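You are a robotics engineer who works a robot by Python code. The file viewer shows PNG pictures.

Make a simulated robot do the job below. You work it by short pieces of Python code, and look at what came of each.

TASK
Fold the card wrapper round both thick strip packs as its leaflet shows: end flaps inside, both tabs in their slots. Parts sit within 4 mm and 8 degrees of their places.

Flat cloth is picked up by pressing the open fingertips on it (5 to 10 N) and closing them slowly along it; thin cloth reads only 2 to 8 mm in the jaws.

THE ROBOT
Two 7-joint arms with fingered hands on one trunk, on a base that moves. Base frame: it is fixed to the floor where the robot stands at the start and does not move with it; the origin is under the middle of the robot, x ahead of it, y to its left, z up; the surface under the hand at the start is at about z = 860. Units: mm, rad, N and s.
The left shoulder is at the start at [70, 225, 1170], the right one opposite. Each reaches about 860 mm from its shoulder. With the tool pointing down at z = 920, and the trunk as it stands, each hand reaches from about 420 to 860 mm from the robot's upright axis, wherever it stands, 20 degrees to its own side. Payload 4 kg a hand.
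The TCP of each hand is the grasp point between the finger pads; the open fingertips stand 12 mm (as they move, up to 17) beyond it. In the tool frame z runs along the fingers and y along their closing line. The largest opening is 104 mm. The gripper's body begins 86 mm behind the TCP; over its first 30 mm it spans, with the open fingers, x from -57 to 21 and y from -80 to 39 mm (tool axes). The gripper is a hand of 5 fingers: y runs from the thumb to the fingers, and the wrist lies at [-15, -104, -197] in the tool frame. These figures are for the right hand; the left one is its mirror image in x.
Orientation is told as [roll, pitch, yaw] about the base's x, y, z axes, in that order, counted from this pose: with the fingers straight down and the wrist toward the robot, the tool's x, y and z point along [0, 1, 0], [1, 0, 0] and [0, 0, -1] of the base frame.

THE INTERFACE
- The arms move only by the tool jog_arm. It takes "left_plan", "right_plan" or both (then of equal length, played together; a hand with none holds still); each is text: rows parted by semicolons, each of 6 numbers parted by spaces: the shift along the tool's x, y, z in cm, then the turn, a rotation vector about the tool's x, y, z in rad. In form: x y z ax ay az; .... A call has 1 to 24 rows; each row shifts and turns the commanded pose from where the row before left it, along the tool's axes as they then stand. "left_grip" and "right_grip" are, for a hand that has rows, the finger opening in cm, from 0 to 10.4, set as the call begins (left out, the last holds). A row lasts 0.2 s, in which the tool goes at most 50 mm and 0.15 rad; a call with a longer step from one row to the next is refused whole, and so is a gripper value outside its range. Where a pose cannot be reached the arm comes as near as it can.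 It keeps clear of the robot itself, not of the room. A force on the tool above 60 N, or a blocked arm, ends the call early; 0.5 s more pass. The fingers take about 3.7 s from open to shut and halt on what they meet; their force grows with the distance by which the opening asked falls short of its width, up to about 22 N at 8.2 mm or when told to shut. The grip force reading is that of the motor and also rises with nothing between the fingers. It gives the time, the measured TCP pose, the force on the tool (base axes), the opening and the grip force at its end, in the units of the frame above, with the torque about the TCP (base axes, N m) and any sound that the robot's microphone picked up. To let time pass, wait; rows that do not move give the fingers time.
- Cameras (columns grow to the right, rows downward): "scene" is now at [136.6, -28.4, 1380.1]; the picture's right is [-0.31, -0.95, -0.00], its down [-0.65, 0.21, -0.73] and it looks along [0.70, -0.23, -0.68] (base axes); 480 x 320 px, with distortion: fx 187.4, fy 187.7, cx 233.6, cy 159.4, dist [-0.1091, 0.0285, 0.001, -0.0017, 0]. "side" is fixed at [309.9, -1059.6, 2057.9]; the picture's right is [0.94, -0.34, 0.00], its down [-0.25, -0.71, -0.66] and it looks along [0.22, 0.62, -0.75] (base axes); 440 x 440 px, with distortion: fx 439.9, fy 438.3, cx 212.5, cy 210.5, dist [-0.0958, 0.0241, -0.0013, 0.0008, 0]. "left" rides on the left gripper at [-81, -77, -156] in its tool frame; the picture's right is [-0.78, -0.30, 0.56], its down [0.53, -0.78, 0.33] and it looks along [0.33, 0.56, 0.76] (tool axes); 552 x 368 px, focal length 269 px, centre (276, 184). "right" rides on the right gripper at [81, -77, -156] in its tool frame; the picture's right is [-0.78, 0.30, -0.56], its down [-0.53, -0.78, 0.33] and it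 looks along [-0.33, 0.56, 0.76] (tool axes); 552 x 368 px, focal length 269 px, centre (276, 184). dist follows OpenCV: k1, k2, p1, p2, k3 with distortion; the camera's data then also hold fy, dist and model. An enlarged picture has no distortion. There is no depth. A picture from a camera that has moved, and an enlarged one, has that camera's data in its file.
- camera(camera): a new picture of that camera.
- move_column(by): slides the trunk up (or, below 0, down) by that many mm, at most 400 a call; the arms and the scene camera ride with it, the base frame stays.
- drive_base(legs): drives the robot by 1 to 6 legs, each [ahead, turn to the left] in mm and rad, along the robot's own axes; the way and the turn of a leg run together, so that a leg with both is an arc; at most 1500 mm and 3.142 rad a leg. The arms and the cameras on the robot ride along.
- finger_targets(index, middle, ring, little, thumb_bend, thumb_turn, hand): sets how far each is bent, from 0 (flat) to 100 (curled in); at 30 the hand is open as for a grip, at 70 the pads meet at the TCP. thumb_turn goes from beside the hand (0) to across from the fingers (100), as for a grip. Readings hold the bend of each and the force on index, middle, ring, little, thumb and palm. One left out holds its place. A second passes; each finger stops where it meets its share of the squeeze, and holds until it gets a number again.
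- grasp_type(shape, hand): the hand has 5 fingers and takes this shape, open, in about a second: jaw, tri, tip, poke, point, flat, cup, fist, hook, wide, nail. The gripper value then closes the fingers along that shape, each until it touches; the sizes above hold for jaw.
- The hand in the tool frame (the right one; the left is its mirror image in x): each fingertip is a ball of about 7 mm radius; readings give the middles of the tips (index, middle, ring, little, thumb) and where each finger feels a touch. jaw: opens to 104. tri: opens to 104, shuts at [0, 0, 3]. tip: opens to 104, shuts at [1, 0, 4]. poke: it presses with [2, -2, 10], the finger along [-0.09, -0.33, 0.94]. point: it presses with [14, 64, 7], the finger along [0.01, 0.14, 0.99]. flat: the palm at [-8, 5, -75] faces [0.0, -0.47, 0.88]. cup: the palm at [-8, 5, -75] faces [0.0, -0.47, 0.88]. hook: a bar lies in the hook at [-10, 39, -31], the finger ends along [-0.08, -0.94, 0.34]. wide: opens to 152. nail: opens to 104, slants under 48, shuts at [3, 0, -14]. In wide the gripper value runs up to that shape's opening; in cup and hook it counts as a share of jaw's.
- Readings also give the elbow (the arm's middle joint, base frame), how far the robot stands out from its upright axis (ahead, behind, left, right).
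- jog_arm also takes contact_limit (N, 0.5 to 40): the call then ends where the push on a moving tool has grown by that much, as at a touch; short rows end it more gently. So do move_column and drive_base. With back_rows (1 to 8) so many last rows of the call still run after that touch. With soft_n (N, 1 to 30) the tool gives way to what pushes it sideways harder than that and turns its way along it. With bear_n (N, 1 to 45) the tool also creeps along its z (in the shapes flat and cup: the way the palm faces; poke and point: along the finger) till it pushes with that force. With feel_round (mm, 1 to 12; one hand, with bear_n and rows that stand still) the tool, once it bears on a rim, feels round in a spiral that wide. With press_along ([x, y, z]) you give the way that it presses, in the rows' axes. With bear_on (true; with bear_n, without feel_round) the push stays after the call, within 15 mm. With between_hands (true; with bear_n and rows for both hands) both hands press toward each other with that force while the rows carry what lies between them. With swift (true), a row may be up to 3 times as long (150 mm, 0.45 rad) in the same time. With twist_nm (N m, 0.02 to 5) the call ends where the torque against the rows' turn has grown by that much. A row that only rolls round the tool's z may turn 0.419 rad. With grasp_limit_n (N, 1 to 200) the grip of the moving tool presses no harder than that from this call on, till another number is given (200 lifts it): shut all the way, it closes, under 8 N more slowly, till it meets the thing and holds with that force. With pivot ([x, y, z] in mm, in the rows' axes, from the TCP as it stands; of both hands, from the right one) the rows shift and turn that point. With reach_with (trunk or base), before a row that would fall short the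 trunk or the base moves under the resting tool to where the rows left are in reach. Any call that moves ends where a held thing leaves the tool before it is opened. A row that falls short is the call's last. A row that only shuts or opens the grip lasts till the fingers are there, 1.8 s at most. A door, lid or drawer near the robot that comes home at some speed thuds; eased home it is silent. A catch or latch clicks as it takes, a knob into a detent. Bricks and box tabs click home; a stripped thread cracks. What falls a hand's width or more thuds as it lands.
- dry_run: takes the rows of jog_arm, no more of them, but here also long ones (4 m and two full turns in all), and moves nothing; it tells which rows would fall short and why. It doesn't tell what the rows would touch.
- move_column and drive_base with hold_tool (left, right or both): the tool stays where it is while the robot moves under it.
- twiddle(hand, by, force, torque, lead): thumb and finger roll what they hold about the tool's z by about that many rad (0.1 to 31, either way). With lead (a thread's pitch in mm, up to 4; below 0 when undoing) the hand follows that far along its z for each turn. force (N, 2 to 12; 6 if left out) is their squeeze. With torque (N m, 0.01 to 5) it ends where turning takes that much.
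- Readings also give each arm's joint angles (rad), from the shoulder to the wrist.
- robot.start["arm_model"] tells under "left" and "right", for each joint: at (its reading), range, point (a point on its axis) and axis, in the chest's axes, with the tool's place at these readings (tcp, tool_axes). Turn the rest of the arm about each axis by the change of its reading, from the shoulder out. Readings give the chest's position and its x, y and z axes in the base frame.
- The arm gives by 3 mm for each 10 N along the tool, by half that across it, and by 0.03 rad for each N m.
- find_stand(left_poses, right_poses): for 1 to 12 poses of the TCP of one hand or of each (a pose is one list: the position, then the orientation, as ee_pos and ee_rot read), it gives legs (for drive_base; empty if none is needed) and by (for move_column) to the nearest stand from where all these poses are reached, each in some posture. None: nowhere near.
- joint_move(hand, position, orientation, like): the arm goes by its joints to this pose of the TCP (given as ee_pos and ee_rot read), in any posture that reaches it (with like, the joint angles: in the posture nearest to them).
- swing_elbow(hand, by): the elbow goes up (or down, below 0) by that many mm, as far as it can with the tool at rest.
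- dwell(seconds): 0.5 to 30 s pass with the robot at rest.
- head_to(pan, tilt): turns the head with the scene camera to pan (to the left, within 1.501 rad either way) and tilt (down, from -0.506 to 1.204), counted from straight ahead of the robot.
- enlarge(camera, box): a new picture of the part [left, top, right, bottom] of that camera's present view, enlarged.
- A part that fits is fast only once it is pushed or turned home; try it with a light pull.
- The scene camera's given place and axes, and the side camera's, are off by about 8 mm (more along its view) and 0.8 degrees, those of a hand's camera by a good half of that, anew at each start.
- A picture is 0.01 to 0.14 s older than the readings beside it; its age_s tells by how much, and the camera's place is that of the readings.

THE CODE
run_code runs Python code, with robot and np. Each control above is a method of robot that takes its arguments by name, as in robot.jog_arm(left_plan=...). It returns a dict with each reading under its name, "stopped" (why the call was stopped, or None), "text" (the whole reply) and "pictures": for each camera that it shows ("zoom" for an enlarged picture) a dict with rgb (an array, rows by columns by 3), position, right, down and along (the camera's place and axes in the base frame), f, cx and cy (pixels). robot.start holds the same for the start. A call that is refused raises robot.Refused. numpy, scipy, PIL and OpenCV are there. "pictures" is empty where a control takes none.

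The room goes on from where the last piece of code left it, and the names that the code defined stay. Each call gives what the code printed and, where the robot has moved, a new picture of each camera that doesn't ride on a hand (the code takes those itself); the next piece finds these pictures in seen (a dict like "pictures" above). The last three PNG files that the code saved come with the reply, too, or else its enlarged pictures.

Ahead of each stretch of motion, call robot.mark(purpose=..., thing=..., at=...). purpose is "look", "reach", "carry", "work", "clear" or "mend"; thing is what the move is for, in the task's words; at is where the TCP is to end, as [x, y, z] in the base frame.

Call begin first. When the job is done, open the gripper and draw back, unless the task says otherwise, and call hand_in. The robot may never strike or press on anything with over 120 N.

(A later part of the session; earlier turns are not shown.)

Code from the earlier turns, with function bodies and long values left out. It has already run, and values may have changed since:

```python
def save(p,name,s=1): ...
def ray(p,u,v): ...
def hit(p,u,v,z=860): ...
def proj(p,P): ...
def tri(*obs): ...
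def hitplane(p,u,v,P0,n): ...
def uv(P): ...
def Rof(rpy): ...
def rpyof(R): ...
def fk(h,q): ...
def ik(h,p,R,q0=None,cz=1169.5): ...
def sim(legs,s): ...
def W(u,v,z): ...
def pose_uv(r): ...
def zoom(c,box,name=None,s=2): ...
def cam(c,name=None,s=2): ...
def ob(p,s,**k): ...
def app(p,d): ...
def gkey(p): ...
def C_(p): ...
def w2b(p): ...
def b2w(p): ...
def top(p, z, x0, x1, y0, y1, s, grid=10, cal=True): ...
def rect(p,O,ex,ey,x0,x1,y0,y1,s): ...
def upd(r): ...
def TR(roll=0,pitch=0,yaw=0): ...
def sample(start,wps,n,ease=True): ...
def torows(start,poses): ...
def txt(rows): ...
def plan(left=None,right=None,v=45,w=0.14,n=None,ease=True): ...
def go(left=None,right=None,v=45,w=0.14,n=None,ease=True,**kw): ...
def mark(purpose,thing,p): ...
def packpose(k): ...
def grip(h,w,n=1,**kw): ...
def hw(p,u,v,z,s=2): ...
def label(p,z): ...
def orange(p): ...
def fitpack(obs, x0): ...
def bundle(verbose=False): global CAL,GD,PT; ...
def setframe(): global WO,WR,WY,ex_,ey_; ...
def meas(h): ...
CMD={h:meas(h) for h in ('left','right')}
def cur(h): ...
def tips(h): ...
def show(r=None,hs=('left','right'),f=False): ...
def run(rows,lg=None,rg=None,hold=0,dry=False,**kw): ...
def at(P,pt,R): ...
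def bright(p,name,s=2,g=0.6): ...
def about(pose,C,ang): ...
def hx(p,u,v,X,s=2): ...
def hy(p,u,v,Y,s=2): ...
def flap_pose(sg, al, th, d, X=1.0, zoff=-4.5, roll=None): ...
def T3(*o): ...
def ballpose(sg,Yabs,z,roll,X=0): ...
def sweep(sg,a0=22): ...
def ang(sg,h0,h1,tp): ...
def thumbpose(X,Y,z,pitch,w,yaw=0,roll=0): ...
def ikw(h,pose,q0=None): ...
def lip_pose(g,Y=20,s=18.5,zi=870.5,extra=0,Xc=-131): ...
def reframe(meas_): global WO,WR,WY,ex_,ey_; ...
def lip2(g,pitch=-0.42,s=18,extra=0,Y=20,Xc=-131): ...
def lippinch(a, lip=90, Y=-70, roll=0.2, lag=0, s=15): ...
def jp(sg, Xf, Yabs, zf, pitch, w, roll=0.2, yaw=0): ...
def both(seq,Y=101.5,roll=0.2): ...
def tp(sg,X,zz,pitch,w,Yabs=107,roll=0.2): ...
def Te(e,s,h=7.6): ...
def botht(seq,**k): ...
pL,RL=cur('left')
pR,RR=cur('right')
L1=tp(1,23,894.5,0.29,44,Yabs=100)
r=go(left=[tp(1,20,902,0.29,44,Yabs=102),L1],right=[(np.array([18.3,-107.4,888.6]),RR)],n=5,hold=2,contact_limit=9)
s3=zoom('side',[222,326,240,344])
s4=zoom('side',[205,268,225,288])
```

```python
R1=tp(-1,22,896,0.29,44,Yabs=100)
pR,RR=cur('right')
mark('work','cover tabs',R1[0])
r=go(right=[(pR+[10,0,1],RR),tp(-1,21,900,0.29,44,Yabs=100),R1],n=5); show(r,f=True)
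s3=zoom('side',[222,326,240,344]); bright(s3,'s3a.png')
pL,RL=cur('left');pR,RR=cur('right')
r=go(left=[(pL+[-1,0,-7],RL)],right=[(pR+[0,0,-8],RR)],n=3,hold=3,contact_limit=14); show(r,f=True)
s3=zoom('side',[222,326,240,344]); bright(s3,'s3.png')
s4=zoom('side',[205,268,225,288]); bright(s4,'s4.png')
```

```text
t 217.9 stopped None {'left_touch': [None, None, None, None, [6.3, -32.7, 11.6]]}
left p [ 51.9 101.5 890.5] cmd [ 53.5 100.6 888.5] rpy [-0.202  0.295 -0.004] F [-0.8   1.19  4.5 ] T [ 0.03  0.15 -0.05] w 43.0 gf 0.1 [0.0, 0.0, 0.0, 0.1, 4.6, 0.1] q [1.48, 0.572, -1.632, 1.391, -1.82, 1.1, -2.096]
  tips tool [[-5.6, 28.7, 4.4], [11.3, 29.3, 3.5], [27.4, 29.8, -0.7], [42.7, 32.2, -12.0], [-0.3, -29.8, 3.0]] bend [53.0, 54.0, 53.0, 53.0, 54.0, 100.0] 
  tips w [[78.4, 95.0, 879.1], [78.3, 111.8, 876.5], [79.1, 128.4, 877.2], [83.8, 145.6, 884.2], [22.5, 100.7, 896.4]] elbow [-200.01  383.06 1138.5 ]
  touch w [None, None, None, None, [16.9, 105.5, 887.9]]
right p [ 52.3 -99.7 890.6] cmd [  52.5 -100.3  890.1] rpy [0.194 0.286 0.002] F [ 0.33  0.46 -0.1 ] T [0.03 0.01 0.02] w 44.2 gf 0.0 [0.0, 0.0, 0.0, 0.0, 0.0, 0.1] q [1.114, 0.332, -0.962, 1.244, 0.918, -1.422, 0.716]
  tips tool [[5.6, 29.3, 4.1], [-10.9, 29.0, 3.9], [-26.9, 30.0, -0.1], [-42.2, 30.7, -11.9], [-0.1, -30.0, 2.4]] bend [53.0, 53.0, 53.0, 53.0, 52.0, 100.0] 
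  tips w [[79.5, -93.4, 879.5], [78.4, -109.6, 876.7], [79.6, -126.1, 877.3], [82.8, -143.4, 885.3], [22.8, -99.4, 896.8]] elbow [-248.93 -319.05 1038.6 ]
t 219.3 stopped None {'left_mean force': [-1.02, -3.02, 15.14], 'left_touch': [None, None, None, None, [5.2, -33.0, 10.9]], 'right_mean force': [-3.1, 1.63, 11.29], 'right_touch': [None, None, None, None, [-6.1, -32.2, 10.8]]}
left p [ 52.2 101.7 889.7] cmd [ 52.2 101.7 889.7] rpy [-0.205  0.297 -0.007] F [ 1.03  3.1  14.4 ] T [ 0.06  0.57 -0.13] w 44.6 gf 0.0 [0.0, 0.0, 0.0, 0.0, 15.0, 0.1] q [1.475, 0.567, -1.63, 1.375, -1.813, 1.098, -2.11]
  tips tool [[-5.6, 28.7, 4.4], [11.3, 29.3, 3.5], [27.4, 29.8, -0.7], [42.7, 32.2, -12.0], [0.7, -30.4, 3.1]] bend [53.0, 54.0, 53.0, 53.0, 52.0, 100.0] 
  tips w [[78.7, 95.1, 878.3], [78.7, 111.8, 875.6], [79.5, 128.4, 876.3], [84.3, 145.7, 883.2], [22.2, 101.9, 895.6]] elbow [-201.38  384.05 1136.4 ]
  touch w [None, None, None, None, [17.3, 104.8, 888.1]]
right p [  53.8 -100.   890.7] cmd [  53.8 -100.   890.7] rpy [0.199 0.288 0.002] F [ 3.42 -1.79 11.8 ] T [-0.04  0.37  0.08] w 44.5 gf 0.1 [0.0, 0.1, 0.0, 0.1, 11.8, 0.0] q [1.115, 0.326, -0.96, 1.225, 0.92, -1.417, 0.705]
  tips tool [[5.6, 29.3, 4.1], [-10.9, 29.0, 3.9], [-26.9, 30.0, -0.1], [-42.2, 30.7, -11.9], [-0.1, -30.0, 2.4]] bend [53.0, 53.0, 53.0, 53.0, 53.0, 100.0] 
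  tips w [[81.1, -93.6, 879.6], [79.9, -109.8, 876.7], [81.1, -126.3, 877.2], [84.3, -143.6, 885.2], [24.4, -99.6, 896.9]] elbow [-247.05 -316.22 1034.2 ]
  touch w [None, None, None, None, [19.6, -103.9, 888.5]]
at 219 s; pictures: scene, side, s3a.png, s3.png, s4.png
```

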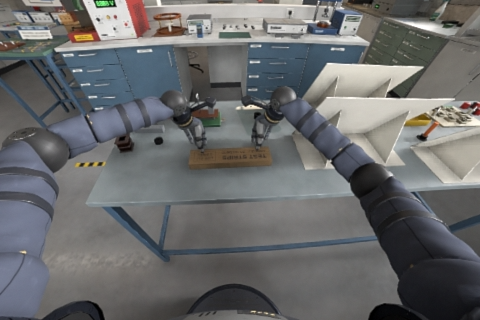

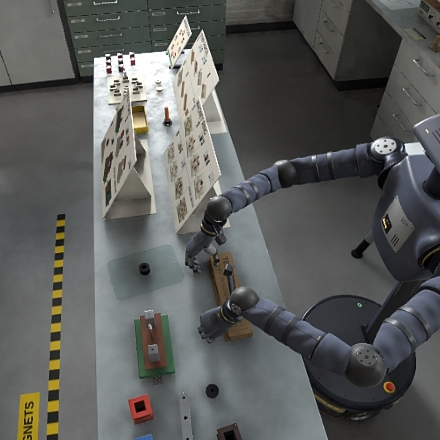

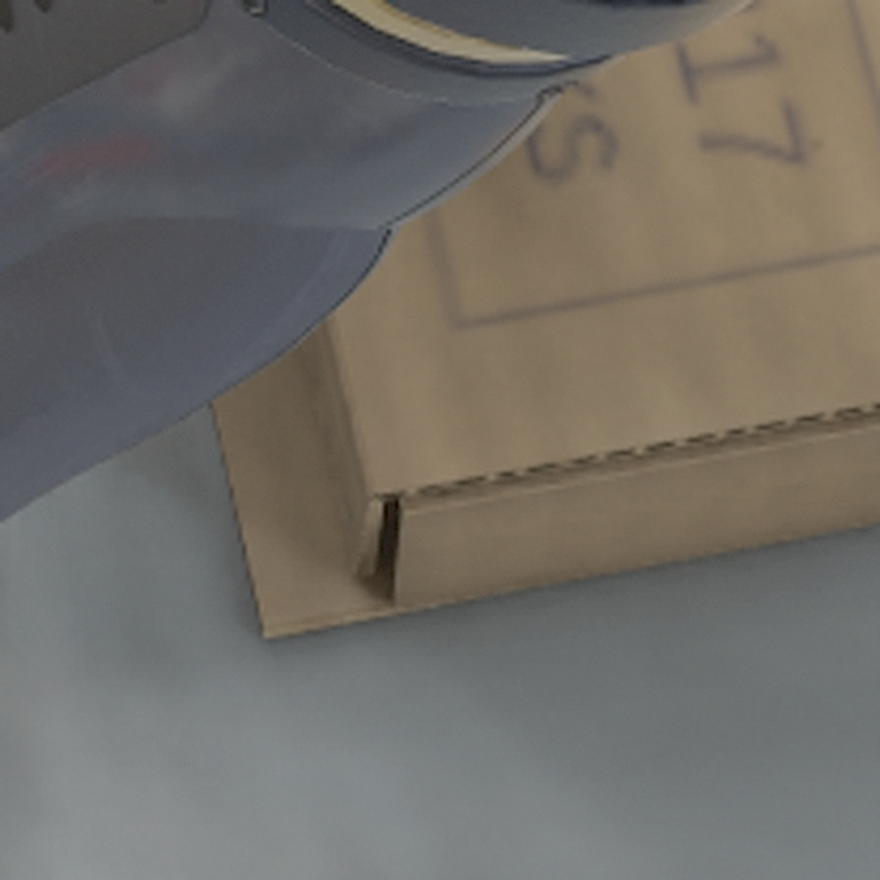

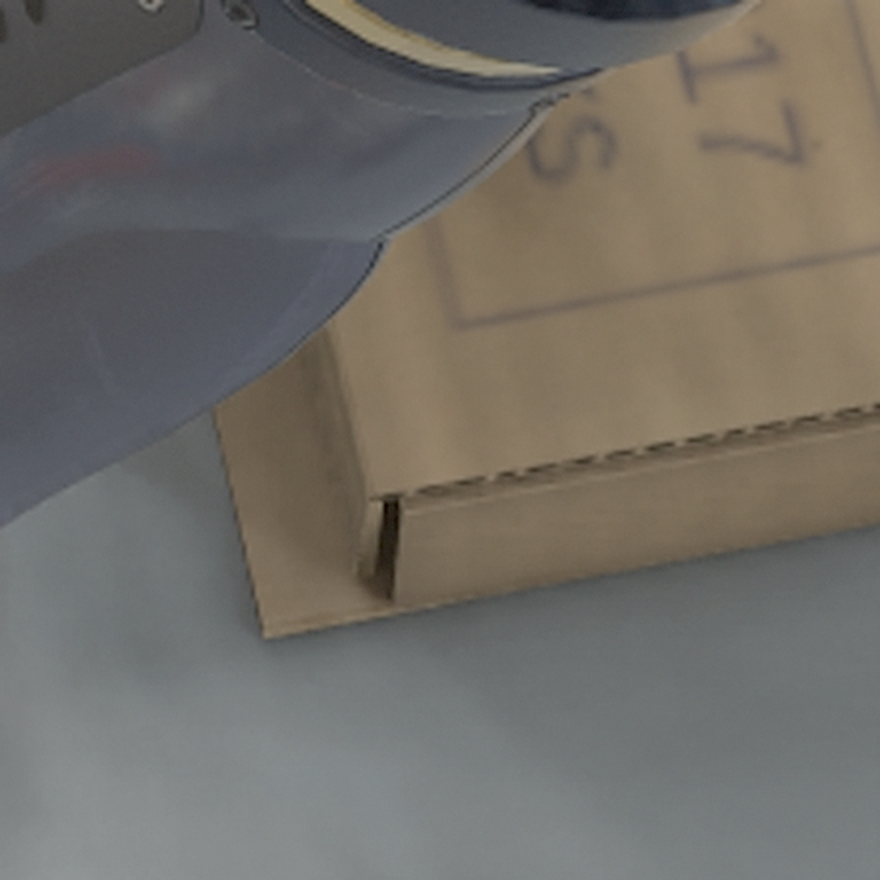

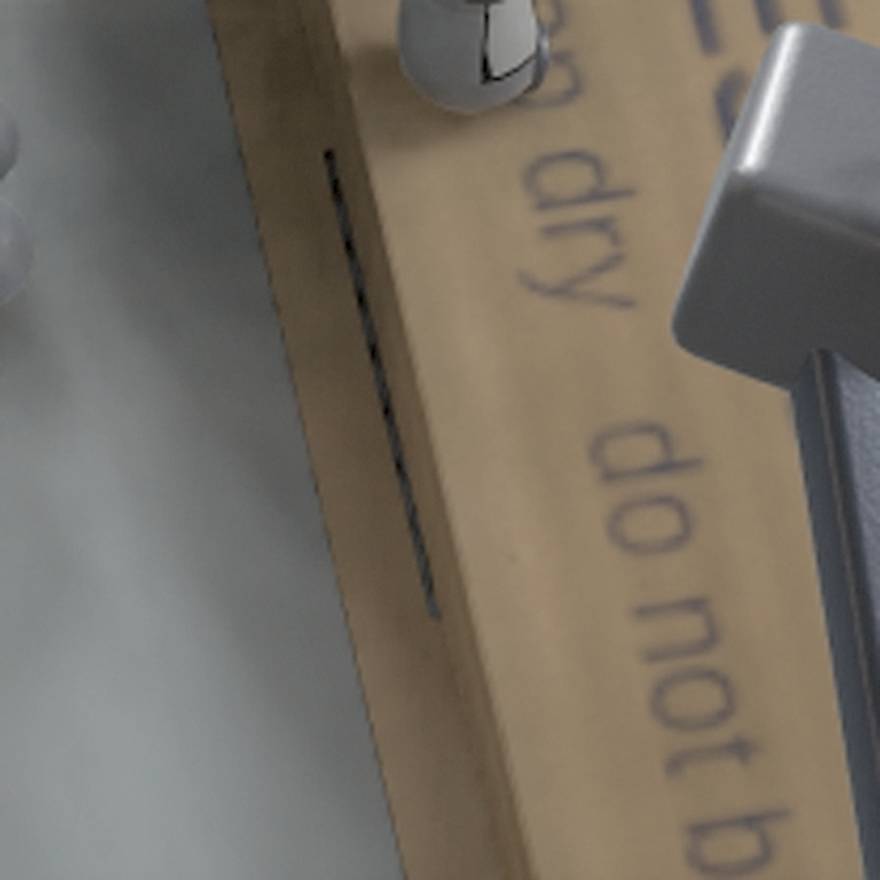

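```python
CMD['left']=(np.array([52.5,100.6,881.5]),RL);CMD['right']=(np.array([52.5,-100.3,882.1]),RR)
pL,RL=cur('left');pR,RR=cur('right')
mark('clear','cover',pR+[0,0,13.5])
r=go(left=[(pL+[0,0,14],RL)],right=[(pR+[0,0,13.5],RR)],n=6,hold=2); show(r,f=True)
s3=zoom('side',[222,326,240,344]); bright(s3,'s3.png')
s4=zoom('side',[205,268,225,288]); bright(s4,'s4.png')
```

```text
t 221.0 stopped None {'left_mean force': [0.38, 0.2, -0.06], 'right_mean force': [-0.15, -0.22, -0.17]}
left p [ 51.   98.6 895.6] cmd [ 52.1 100.  895.5] rpy [-0.204  0.29  -0.003] F [ 0.27  0.24 -0.3 ] T [-0.06  0.    0.  ] w 43.3 gf 0.0 [0.0, 0.0, 0.0, 0.0, 0.0, 0.0] q [1.489, 0.572, -1.628, 1.4, -1.822, 1.11, -2.087]
  tips tool [[-5.6, 28.7, 4.4], [11.3, 29.3, 3.5], [27.4, 29.8, -0.7], [42.7, 32.2, -12.0], [-0.9, -29.9, 3.0]] bend [53.0, 54.0, 53.0, 53.0, 54.0, 100.0] 
  tips w [[77.6, 92.2, 884.4], [77.5, 108.9, 881.7], [78.3, 125.5, 882.4], [82.9, 142.8, 889.4], [21.6, 97.2, 901.5]] elbow [-199.22  383.18 1142.4 ]
right p [  53.5 -100.   895.3] cmd [  52.8 -100.2  895.5] rpy [0.197 0.287 0.002] F [ 0.2   0.64 -0.5 ] T [ 0.03 -0.01  0.01] w 42.9 gf 0.1 [0.1, 0.0, 0.2, 0.0, 0.1, 0.0] q [1.119, 0.333, -0.955, 1.248, 0.92, -1.435, 0.716]
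  tips tool [[5.6, 29.3, 4.1], [-10.9, 29.0, 3.9], [-26.9, 30.0, -0.1], [-42.2, 30.7, -11.9], [-0.1, -30.0, 2.4]] bend [53.0, 53.0, 53.0, 53.0, 55.0, 100.0] 
  tips w [[80.8, -93.7, 884.2], [79.7, -109.9, 881.4], [80.9, -126.4, 881.9], [84.0, -143.7, 889.9], [24.1, -99.7, 901.5]] elbow [-245.7  -318.95 1041.8 ]
at 221 s; pictures: scene, side, s3.png, s4.png
```

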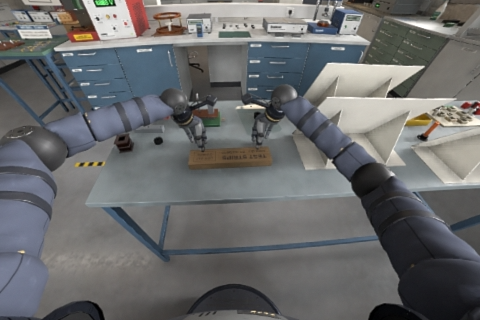

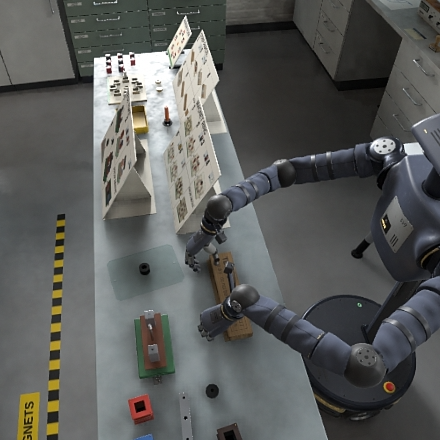

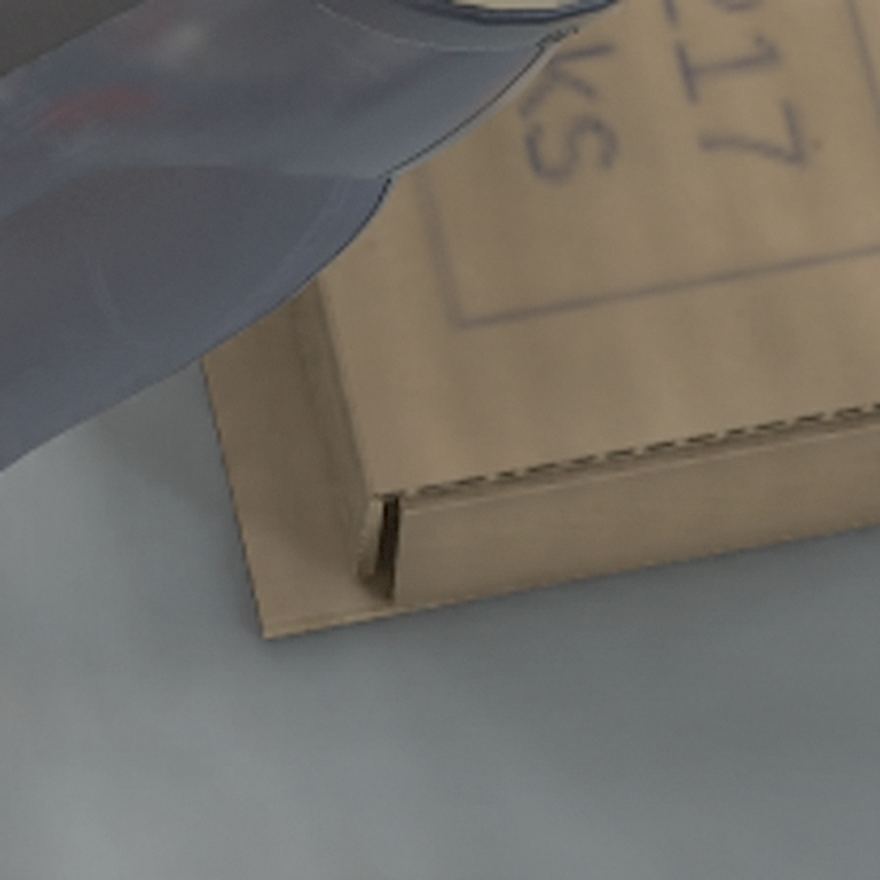

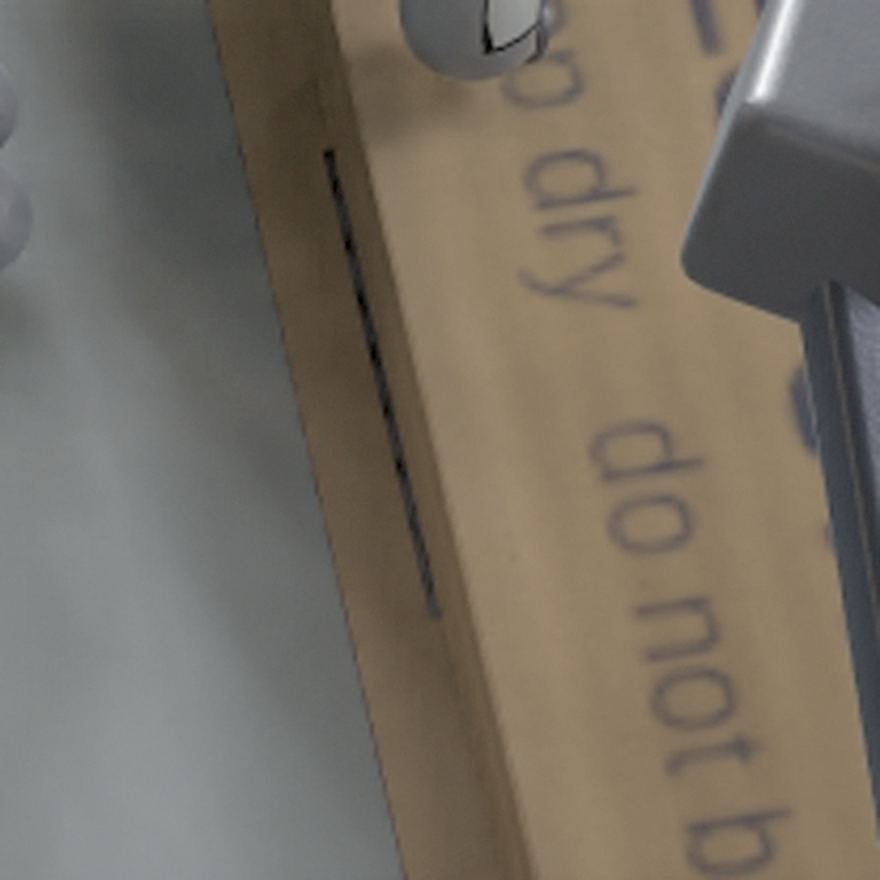

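```python
pL,RL=cur('left');pR,RR=cur('right')
L=[(pL+[-8,3,50],TR(-0.2,0.25,0)),(np.array([-80,150,1000.]),TR(-0.2,0.12,0)),(np.array([-150,250,1010.]),TR(-0.2,0.1,0))]
Rr=[(pR+[-8,-3,50],TR(0.2,0.25,0)),(np.array([-100,-135,1000.]),TR(0.2,0.1,0)),(np.array([-185,-250,1010.]),TR(0.2,0.0,0))]
mark('clear','parcel',Rr[-1][0])
go(left=L,right=Rr,n=10,dry=True)
r=go(left=L,right=Rr,n=10,lg=90,rg=90); show(r)
z=zoom('scene',[170,130,290,210],'z.png',2); s1=zoom('side',[180,245,280,345]); bright(s1,'s1.png'); pr=cam('right','r.png')
```

```text
every row is in reach
left fingertips at the last pose, as now bent (base frame): [[691.0, -698.0, 1004.0], [689.0, -714.0, 1001.0], [685.0, -730.0, 1001.0], [680.0, -748.0, 1009.0], [748.0, -712.0, 1010.0]]
right fingertips at the last pose, as now bent (base frame): [[802.0, -222.0, 1007.0], [804.0, -206.0, 1004.0], [806.0, -189.0, 1004.0], [808.0, -172.0, 1013.0], [861.0, -225.0, 1007.0]]
t 224.5 stopped None {}
left p [-151.6  251.4 1007.4] cmd [-150.5  250.4 1009.2] rpy [-0.205  0.105 -0.   ] F [-0.71 -0.62 -1.  ] T [ 0.   -0.01  0.02] w 91.7 gf 0.1 [0.1, 0.1, 0.0, 0.0, 0.1, 0.0] q [1.695, 1.435, -1.538, 2.396, -1.84, 1.244, -1.976]
right p [-186.9 -249.5 1012.7] cmd [-185.6 -249.8 1010.8] rpy [ 0.199 -0.001  0.002] F [0.17 0.23 0.8 ] T [ 0.02 -0.01 -0.02] w 91.9 gf 0.1 [0.0, 0.1, 0.0, 0.0, 0.1, 0.1] q [0.707, 1.351, -0.492, 2.433, 1.223, -1.307, 0.988]
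at 225 s; pictures: scene, side, z.png, s1.png, r.png
```

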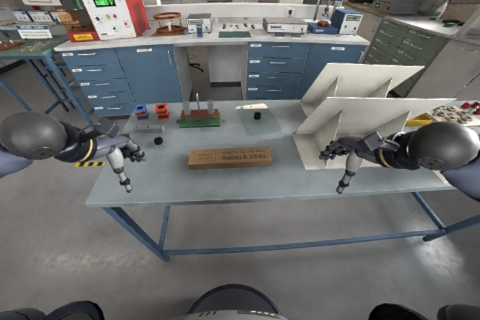

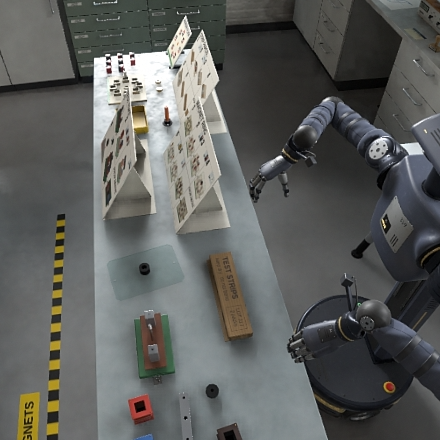

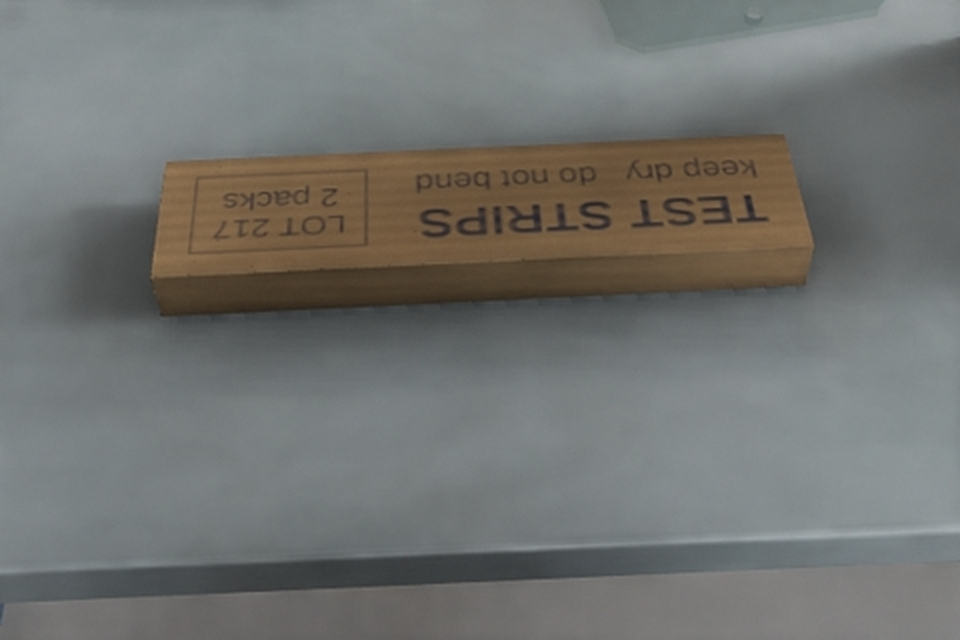

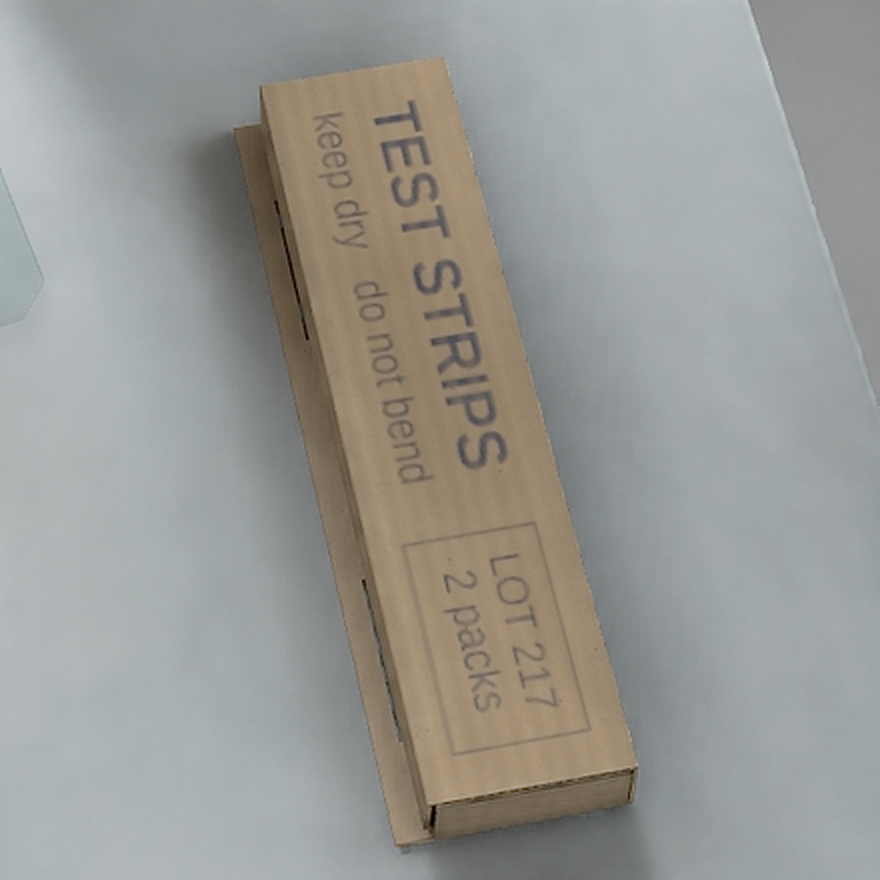

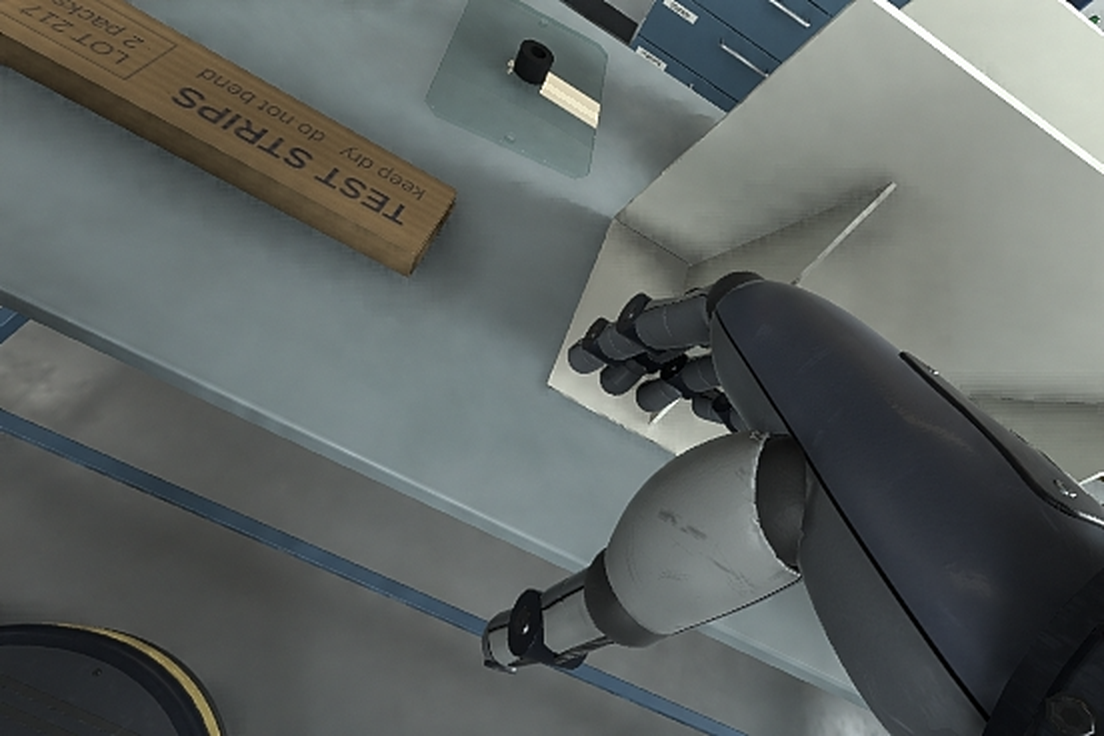

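```python
def box_around(c,P,hw_,hh):
    p=cam(c);q=C_(p);d=w2b(P)-np.array(q['position']);zc=d@np.array(q['along'])
    u=q['cx']+q['f']*(d@np.array(q['right']))/zc;v=q['cy']+q['f']*(d@np.array(q['down']))/zc
    return [u-hw_,v-hh,u+hw_,v+hh]
zr=zoom('right',[172,87,262,147]); bright(zr,'zr.png')
zl=zoom('left',box_around('left',[0,146,874],48,32)); bright(zl,'zl.png')
s5=zoom('side',[215,305,257,347]); bright(s5,'s5.png')
```

```text
at 225 s; pictures: zr.png, zl.png, s5.png
```

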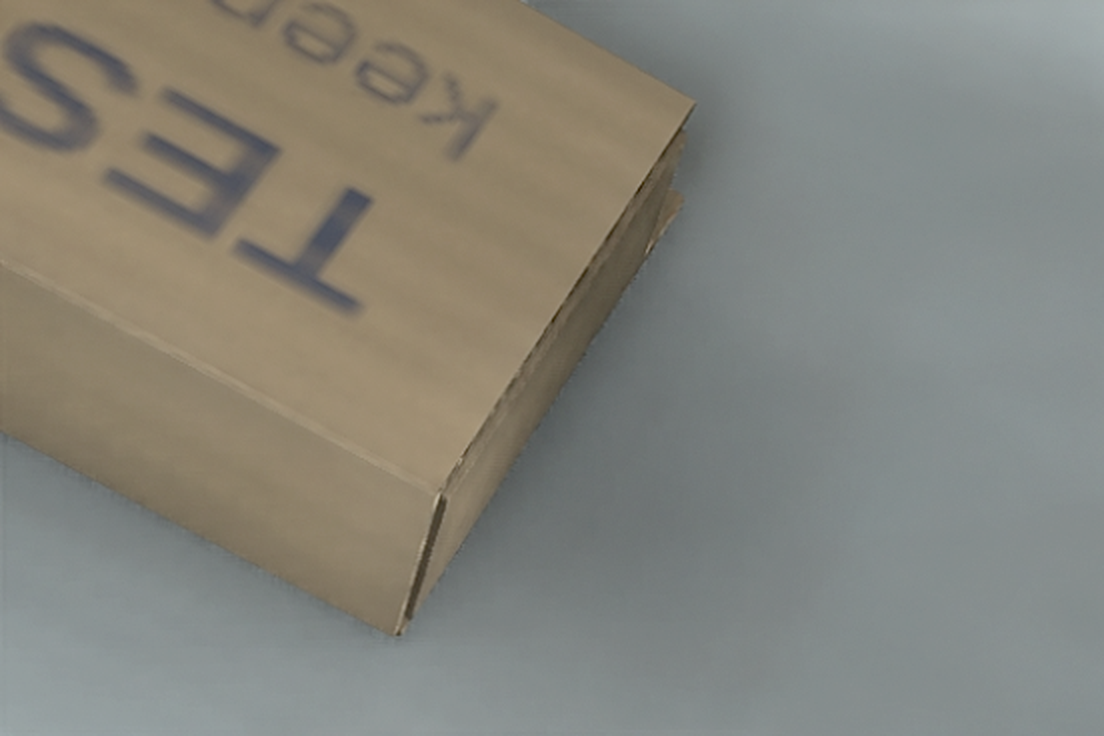

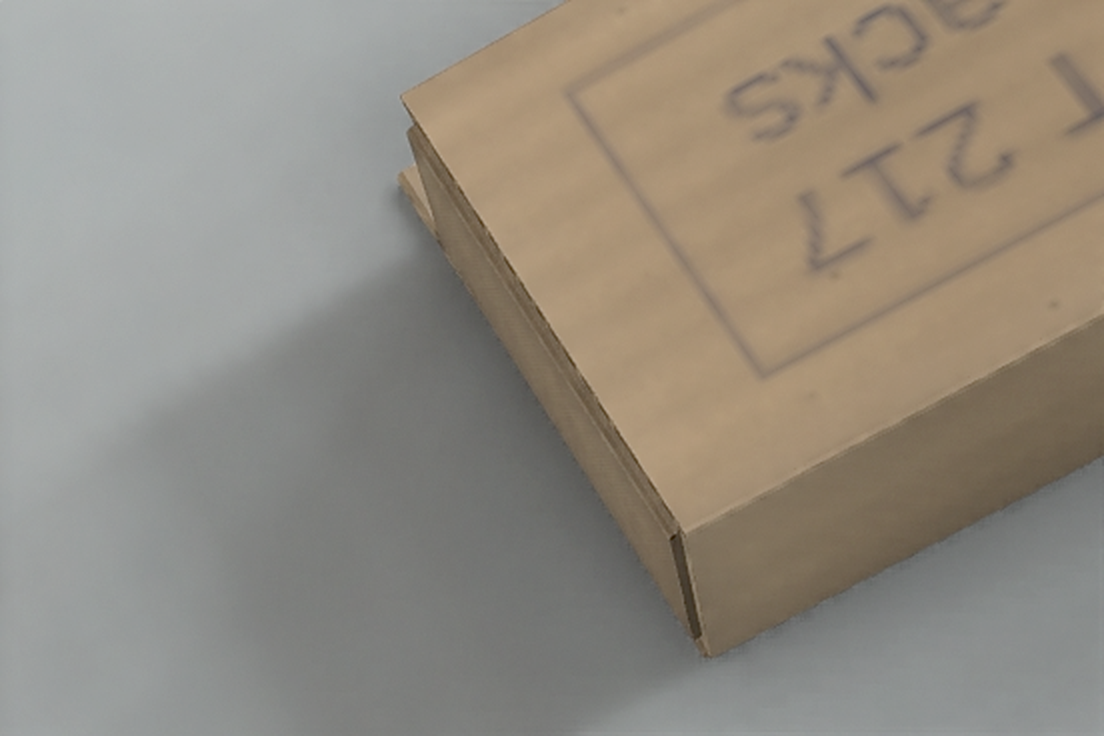

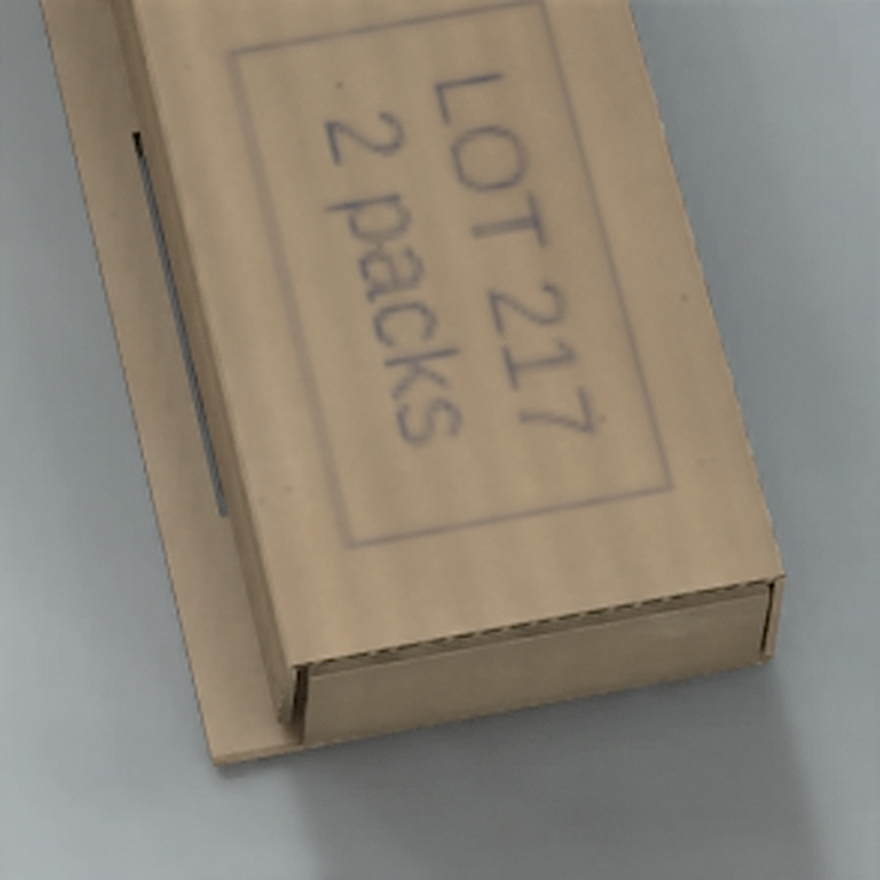

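```python
def lean(p,X,top_,bot):
    a,b=hx(p,*top_,X),hx(p,*bot,X);return np.degrees(np.arctan2(abs(a[1])-abs(b[1]),a[2]-b[2])).round(1)
print('end wall lean R',lean(zr,-32.3,(447,497),(411,622)),'L',lean(zl,-32.3,(670,540),(694,639)))
for nm,u,v in [('base front',213,757),('crease',292,665),('hinge2',783,576),('base back',772,659)]: print(nm,hy(s5,u,v,146.4).round(1))
r=upd(robot.dwell(seconds=3)); print(r.get('heard'))
s6=zoom('side',[215,305,257,347]); bright(s6,'s6.png')
s4=zoom('side',[205,268,225,288]); bright(s4,'s4.png')
```

```text
end wall lean R -0.4 L 1.0
base front [ 46.6 146.4 863.4]
crease [ 36.1 146.4 888.7]
hinge2 [-34.  146.4 888.1]
base back [-34.4 146.4 861.4]
None
at 228 s; pictures: scene, side, s6.png, s4.png
```

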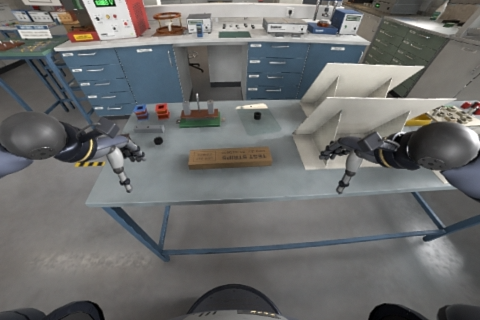

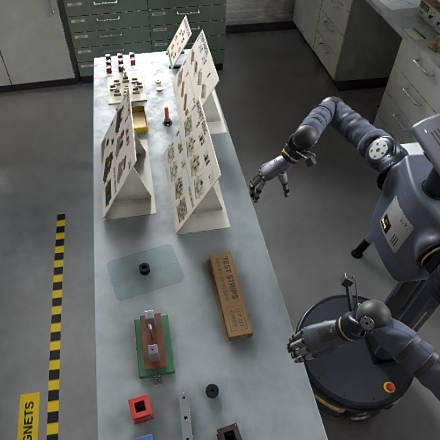

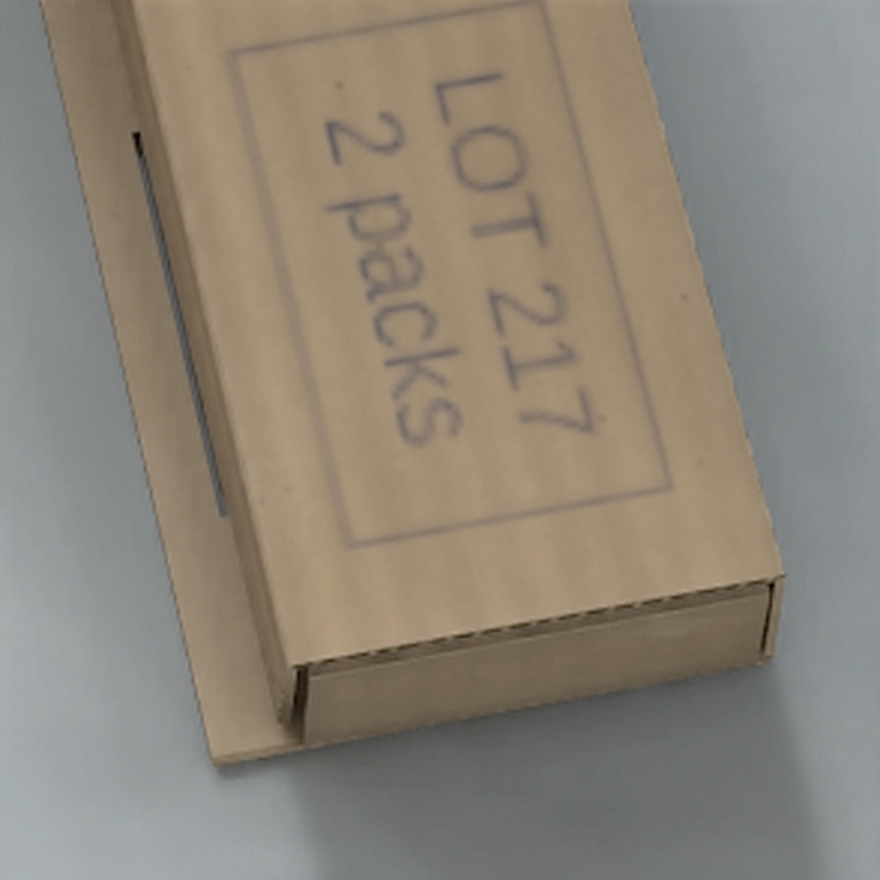

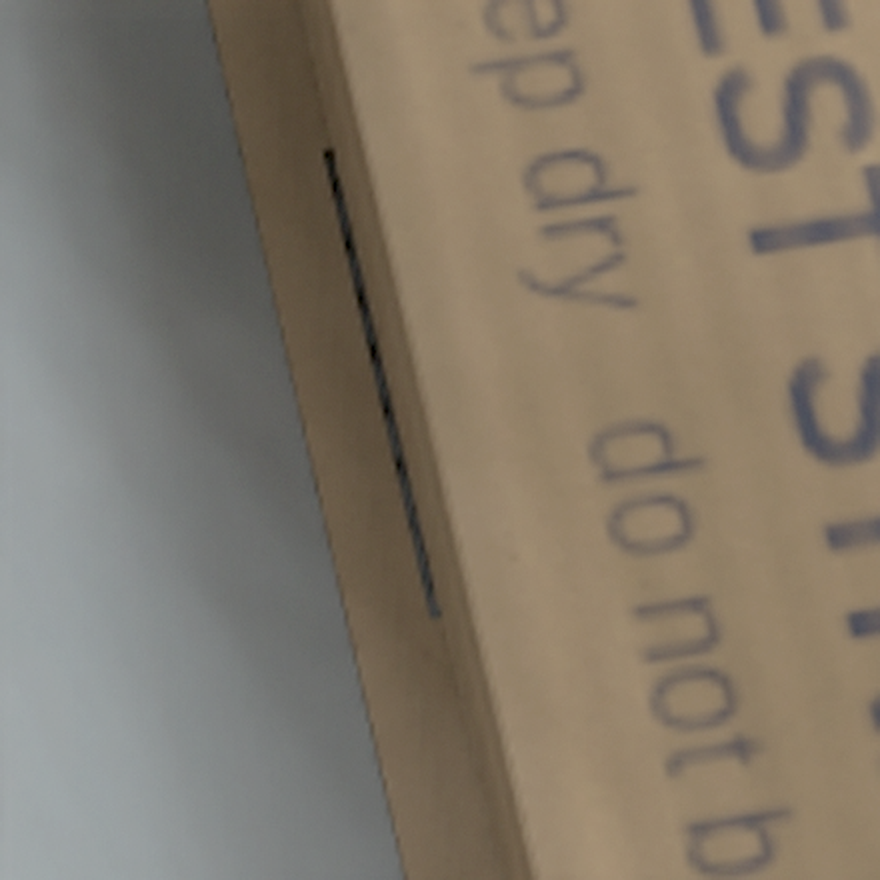

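Request:
hand_in()

```text
Handed in.
```

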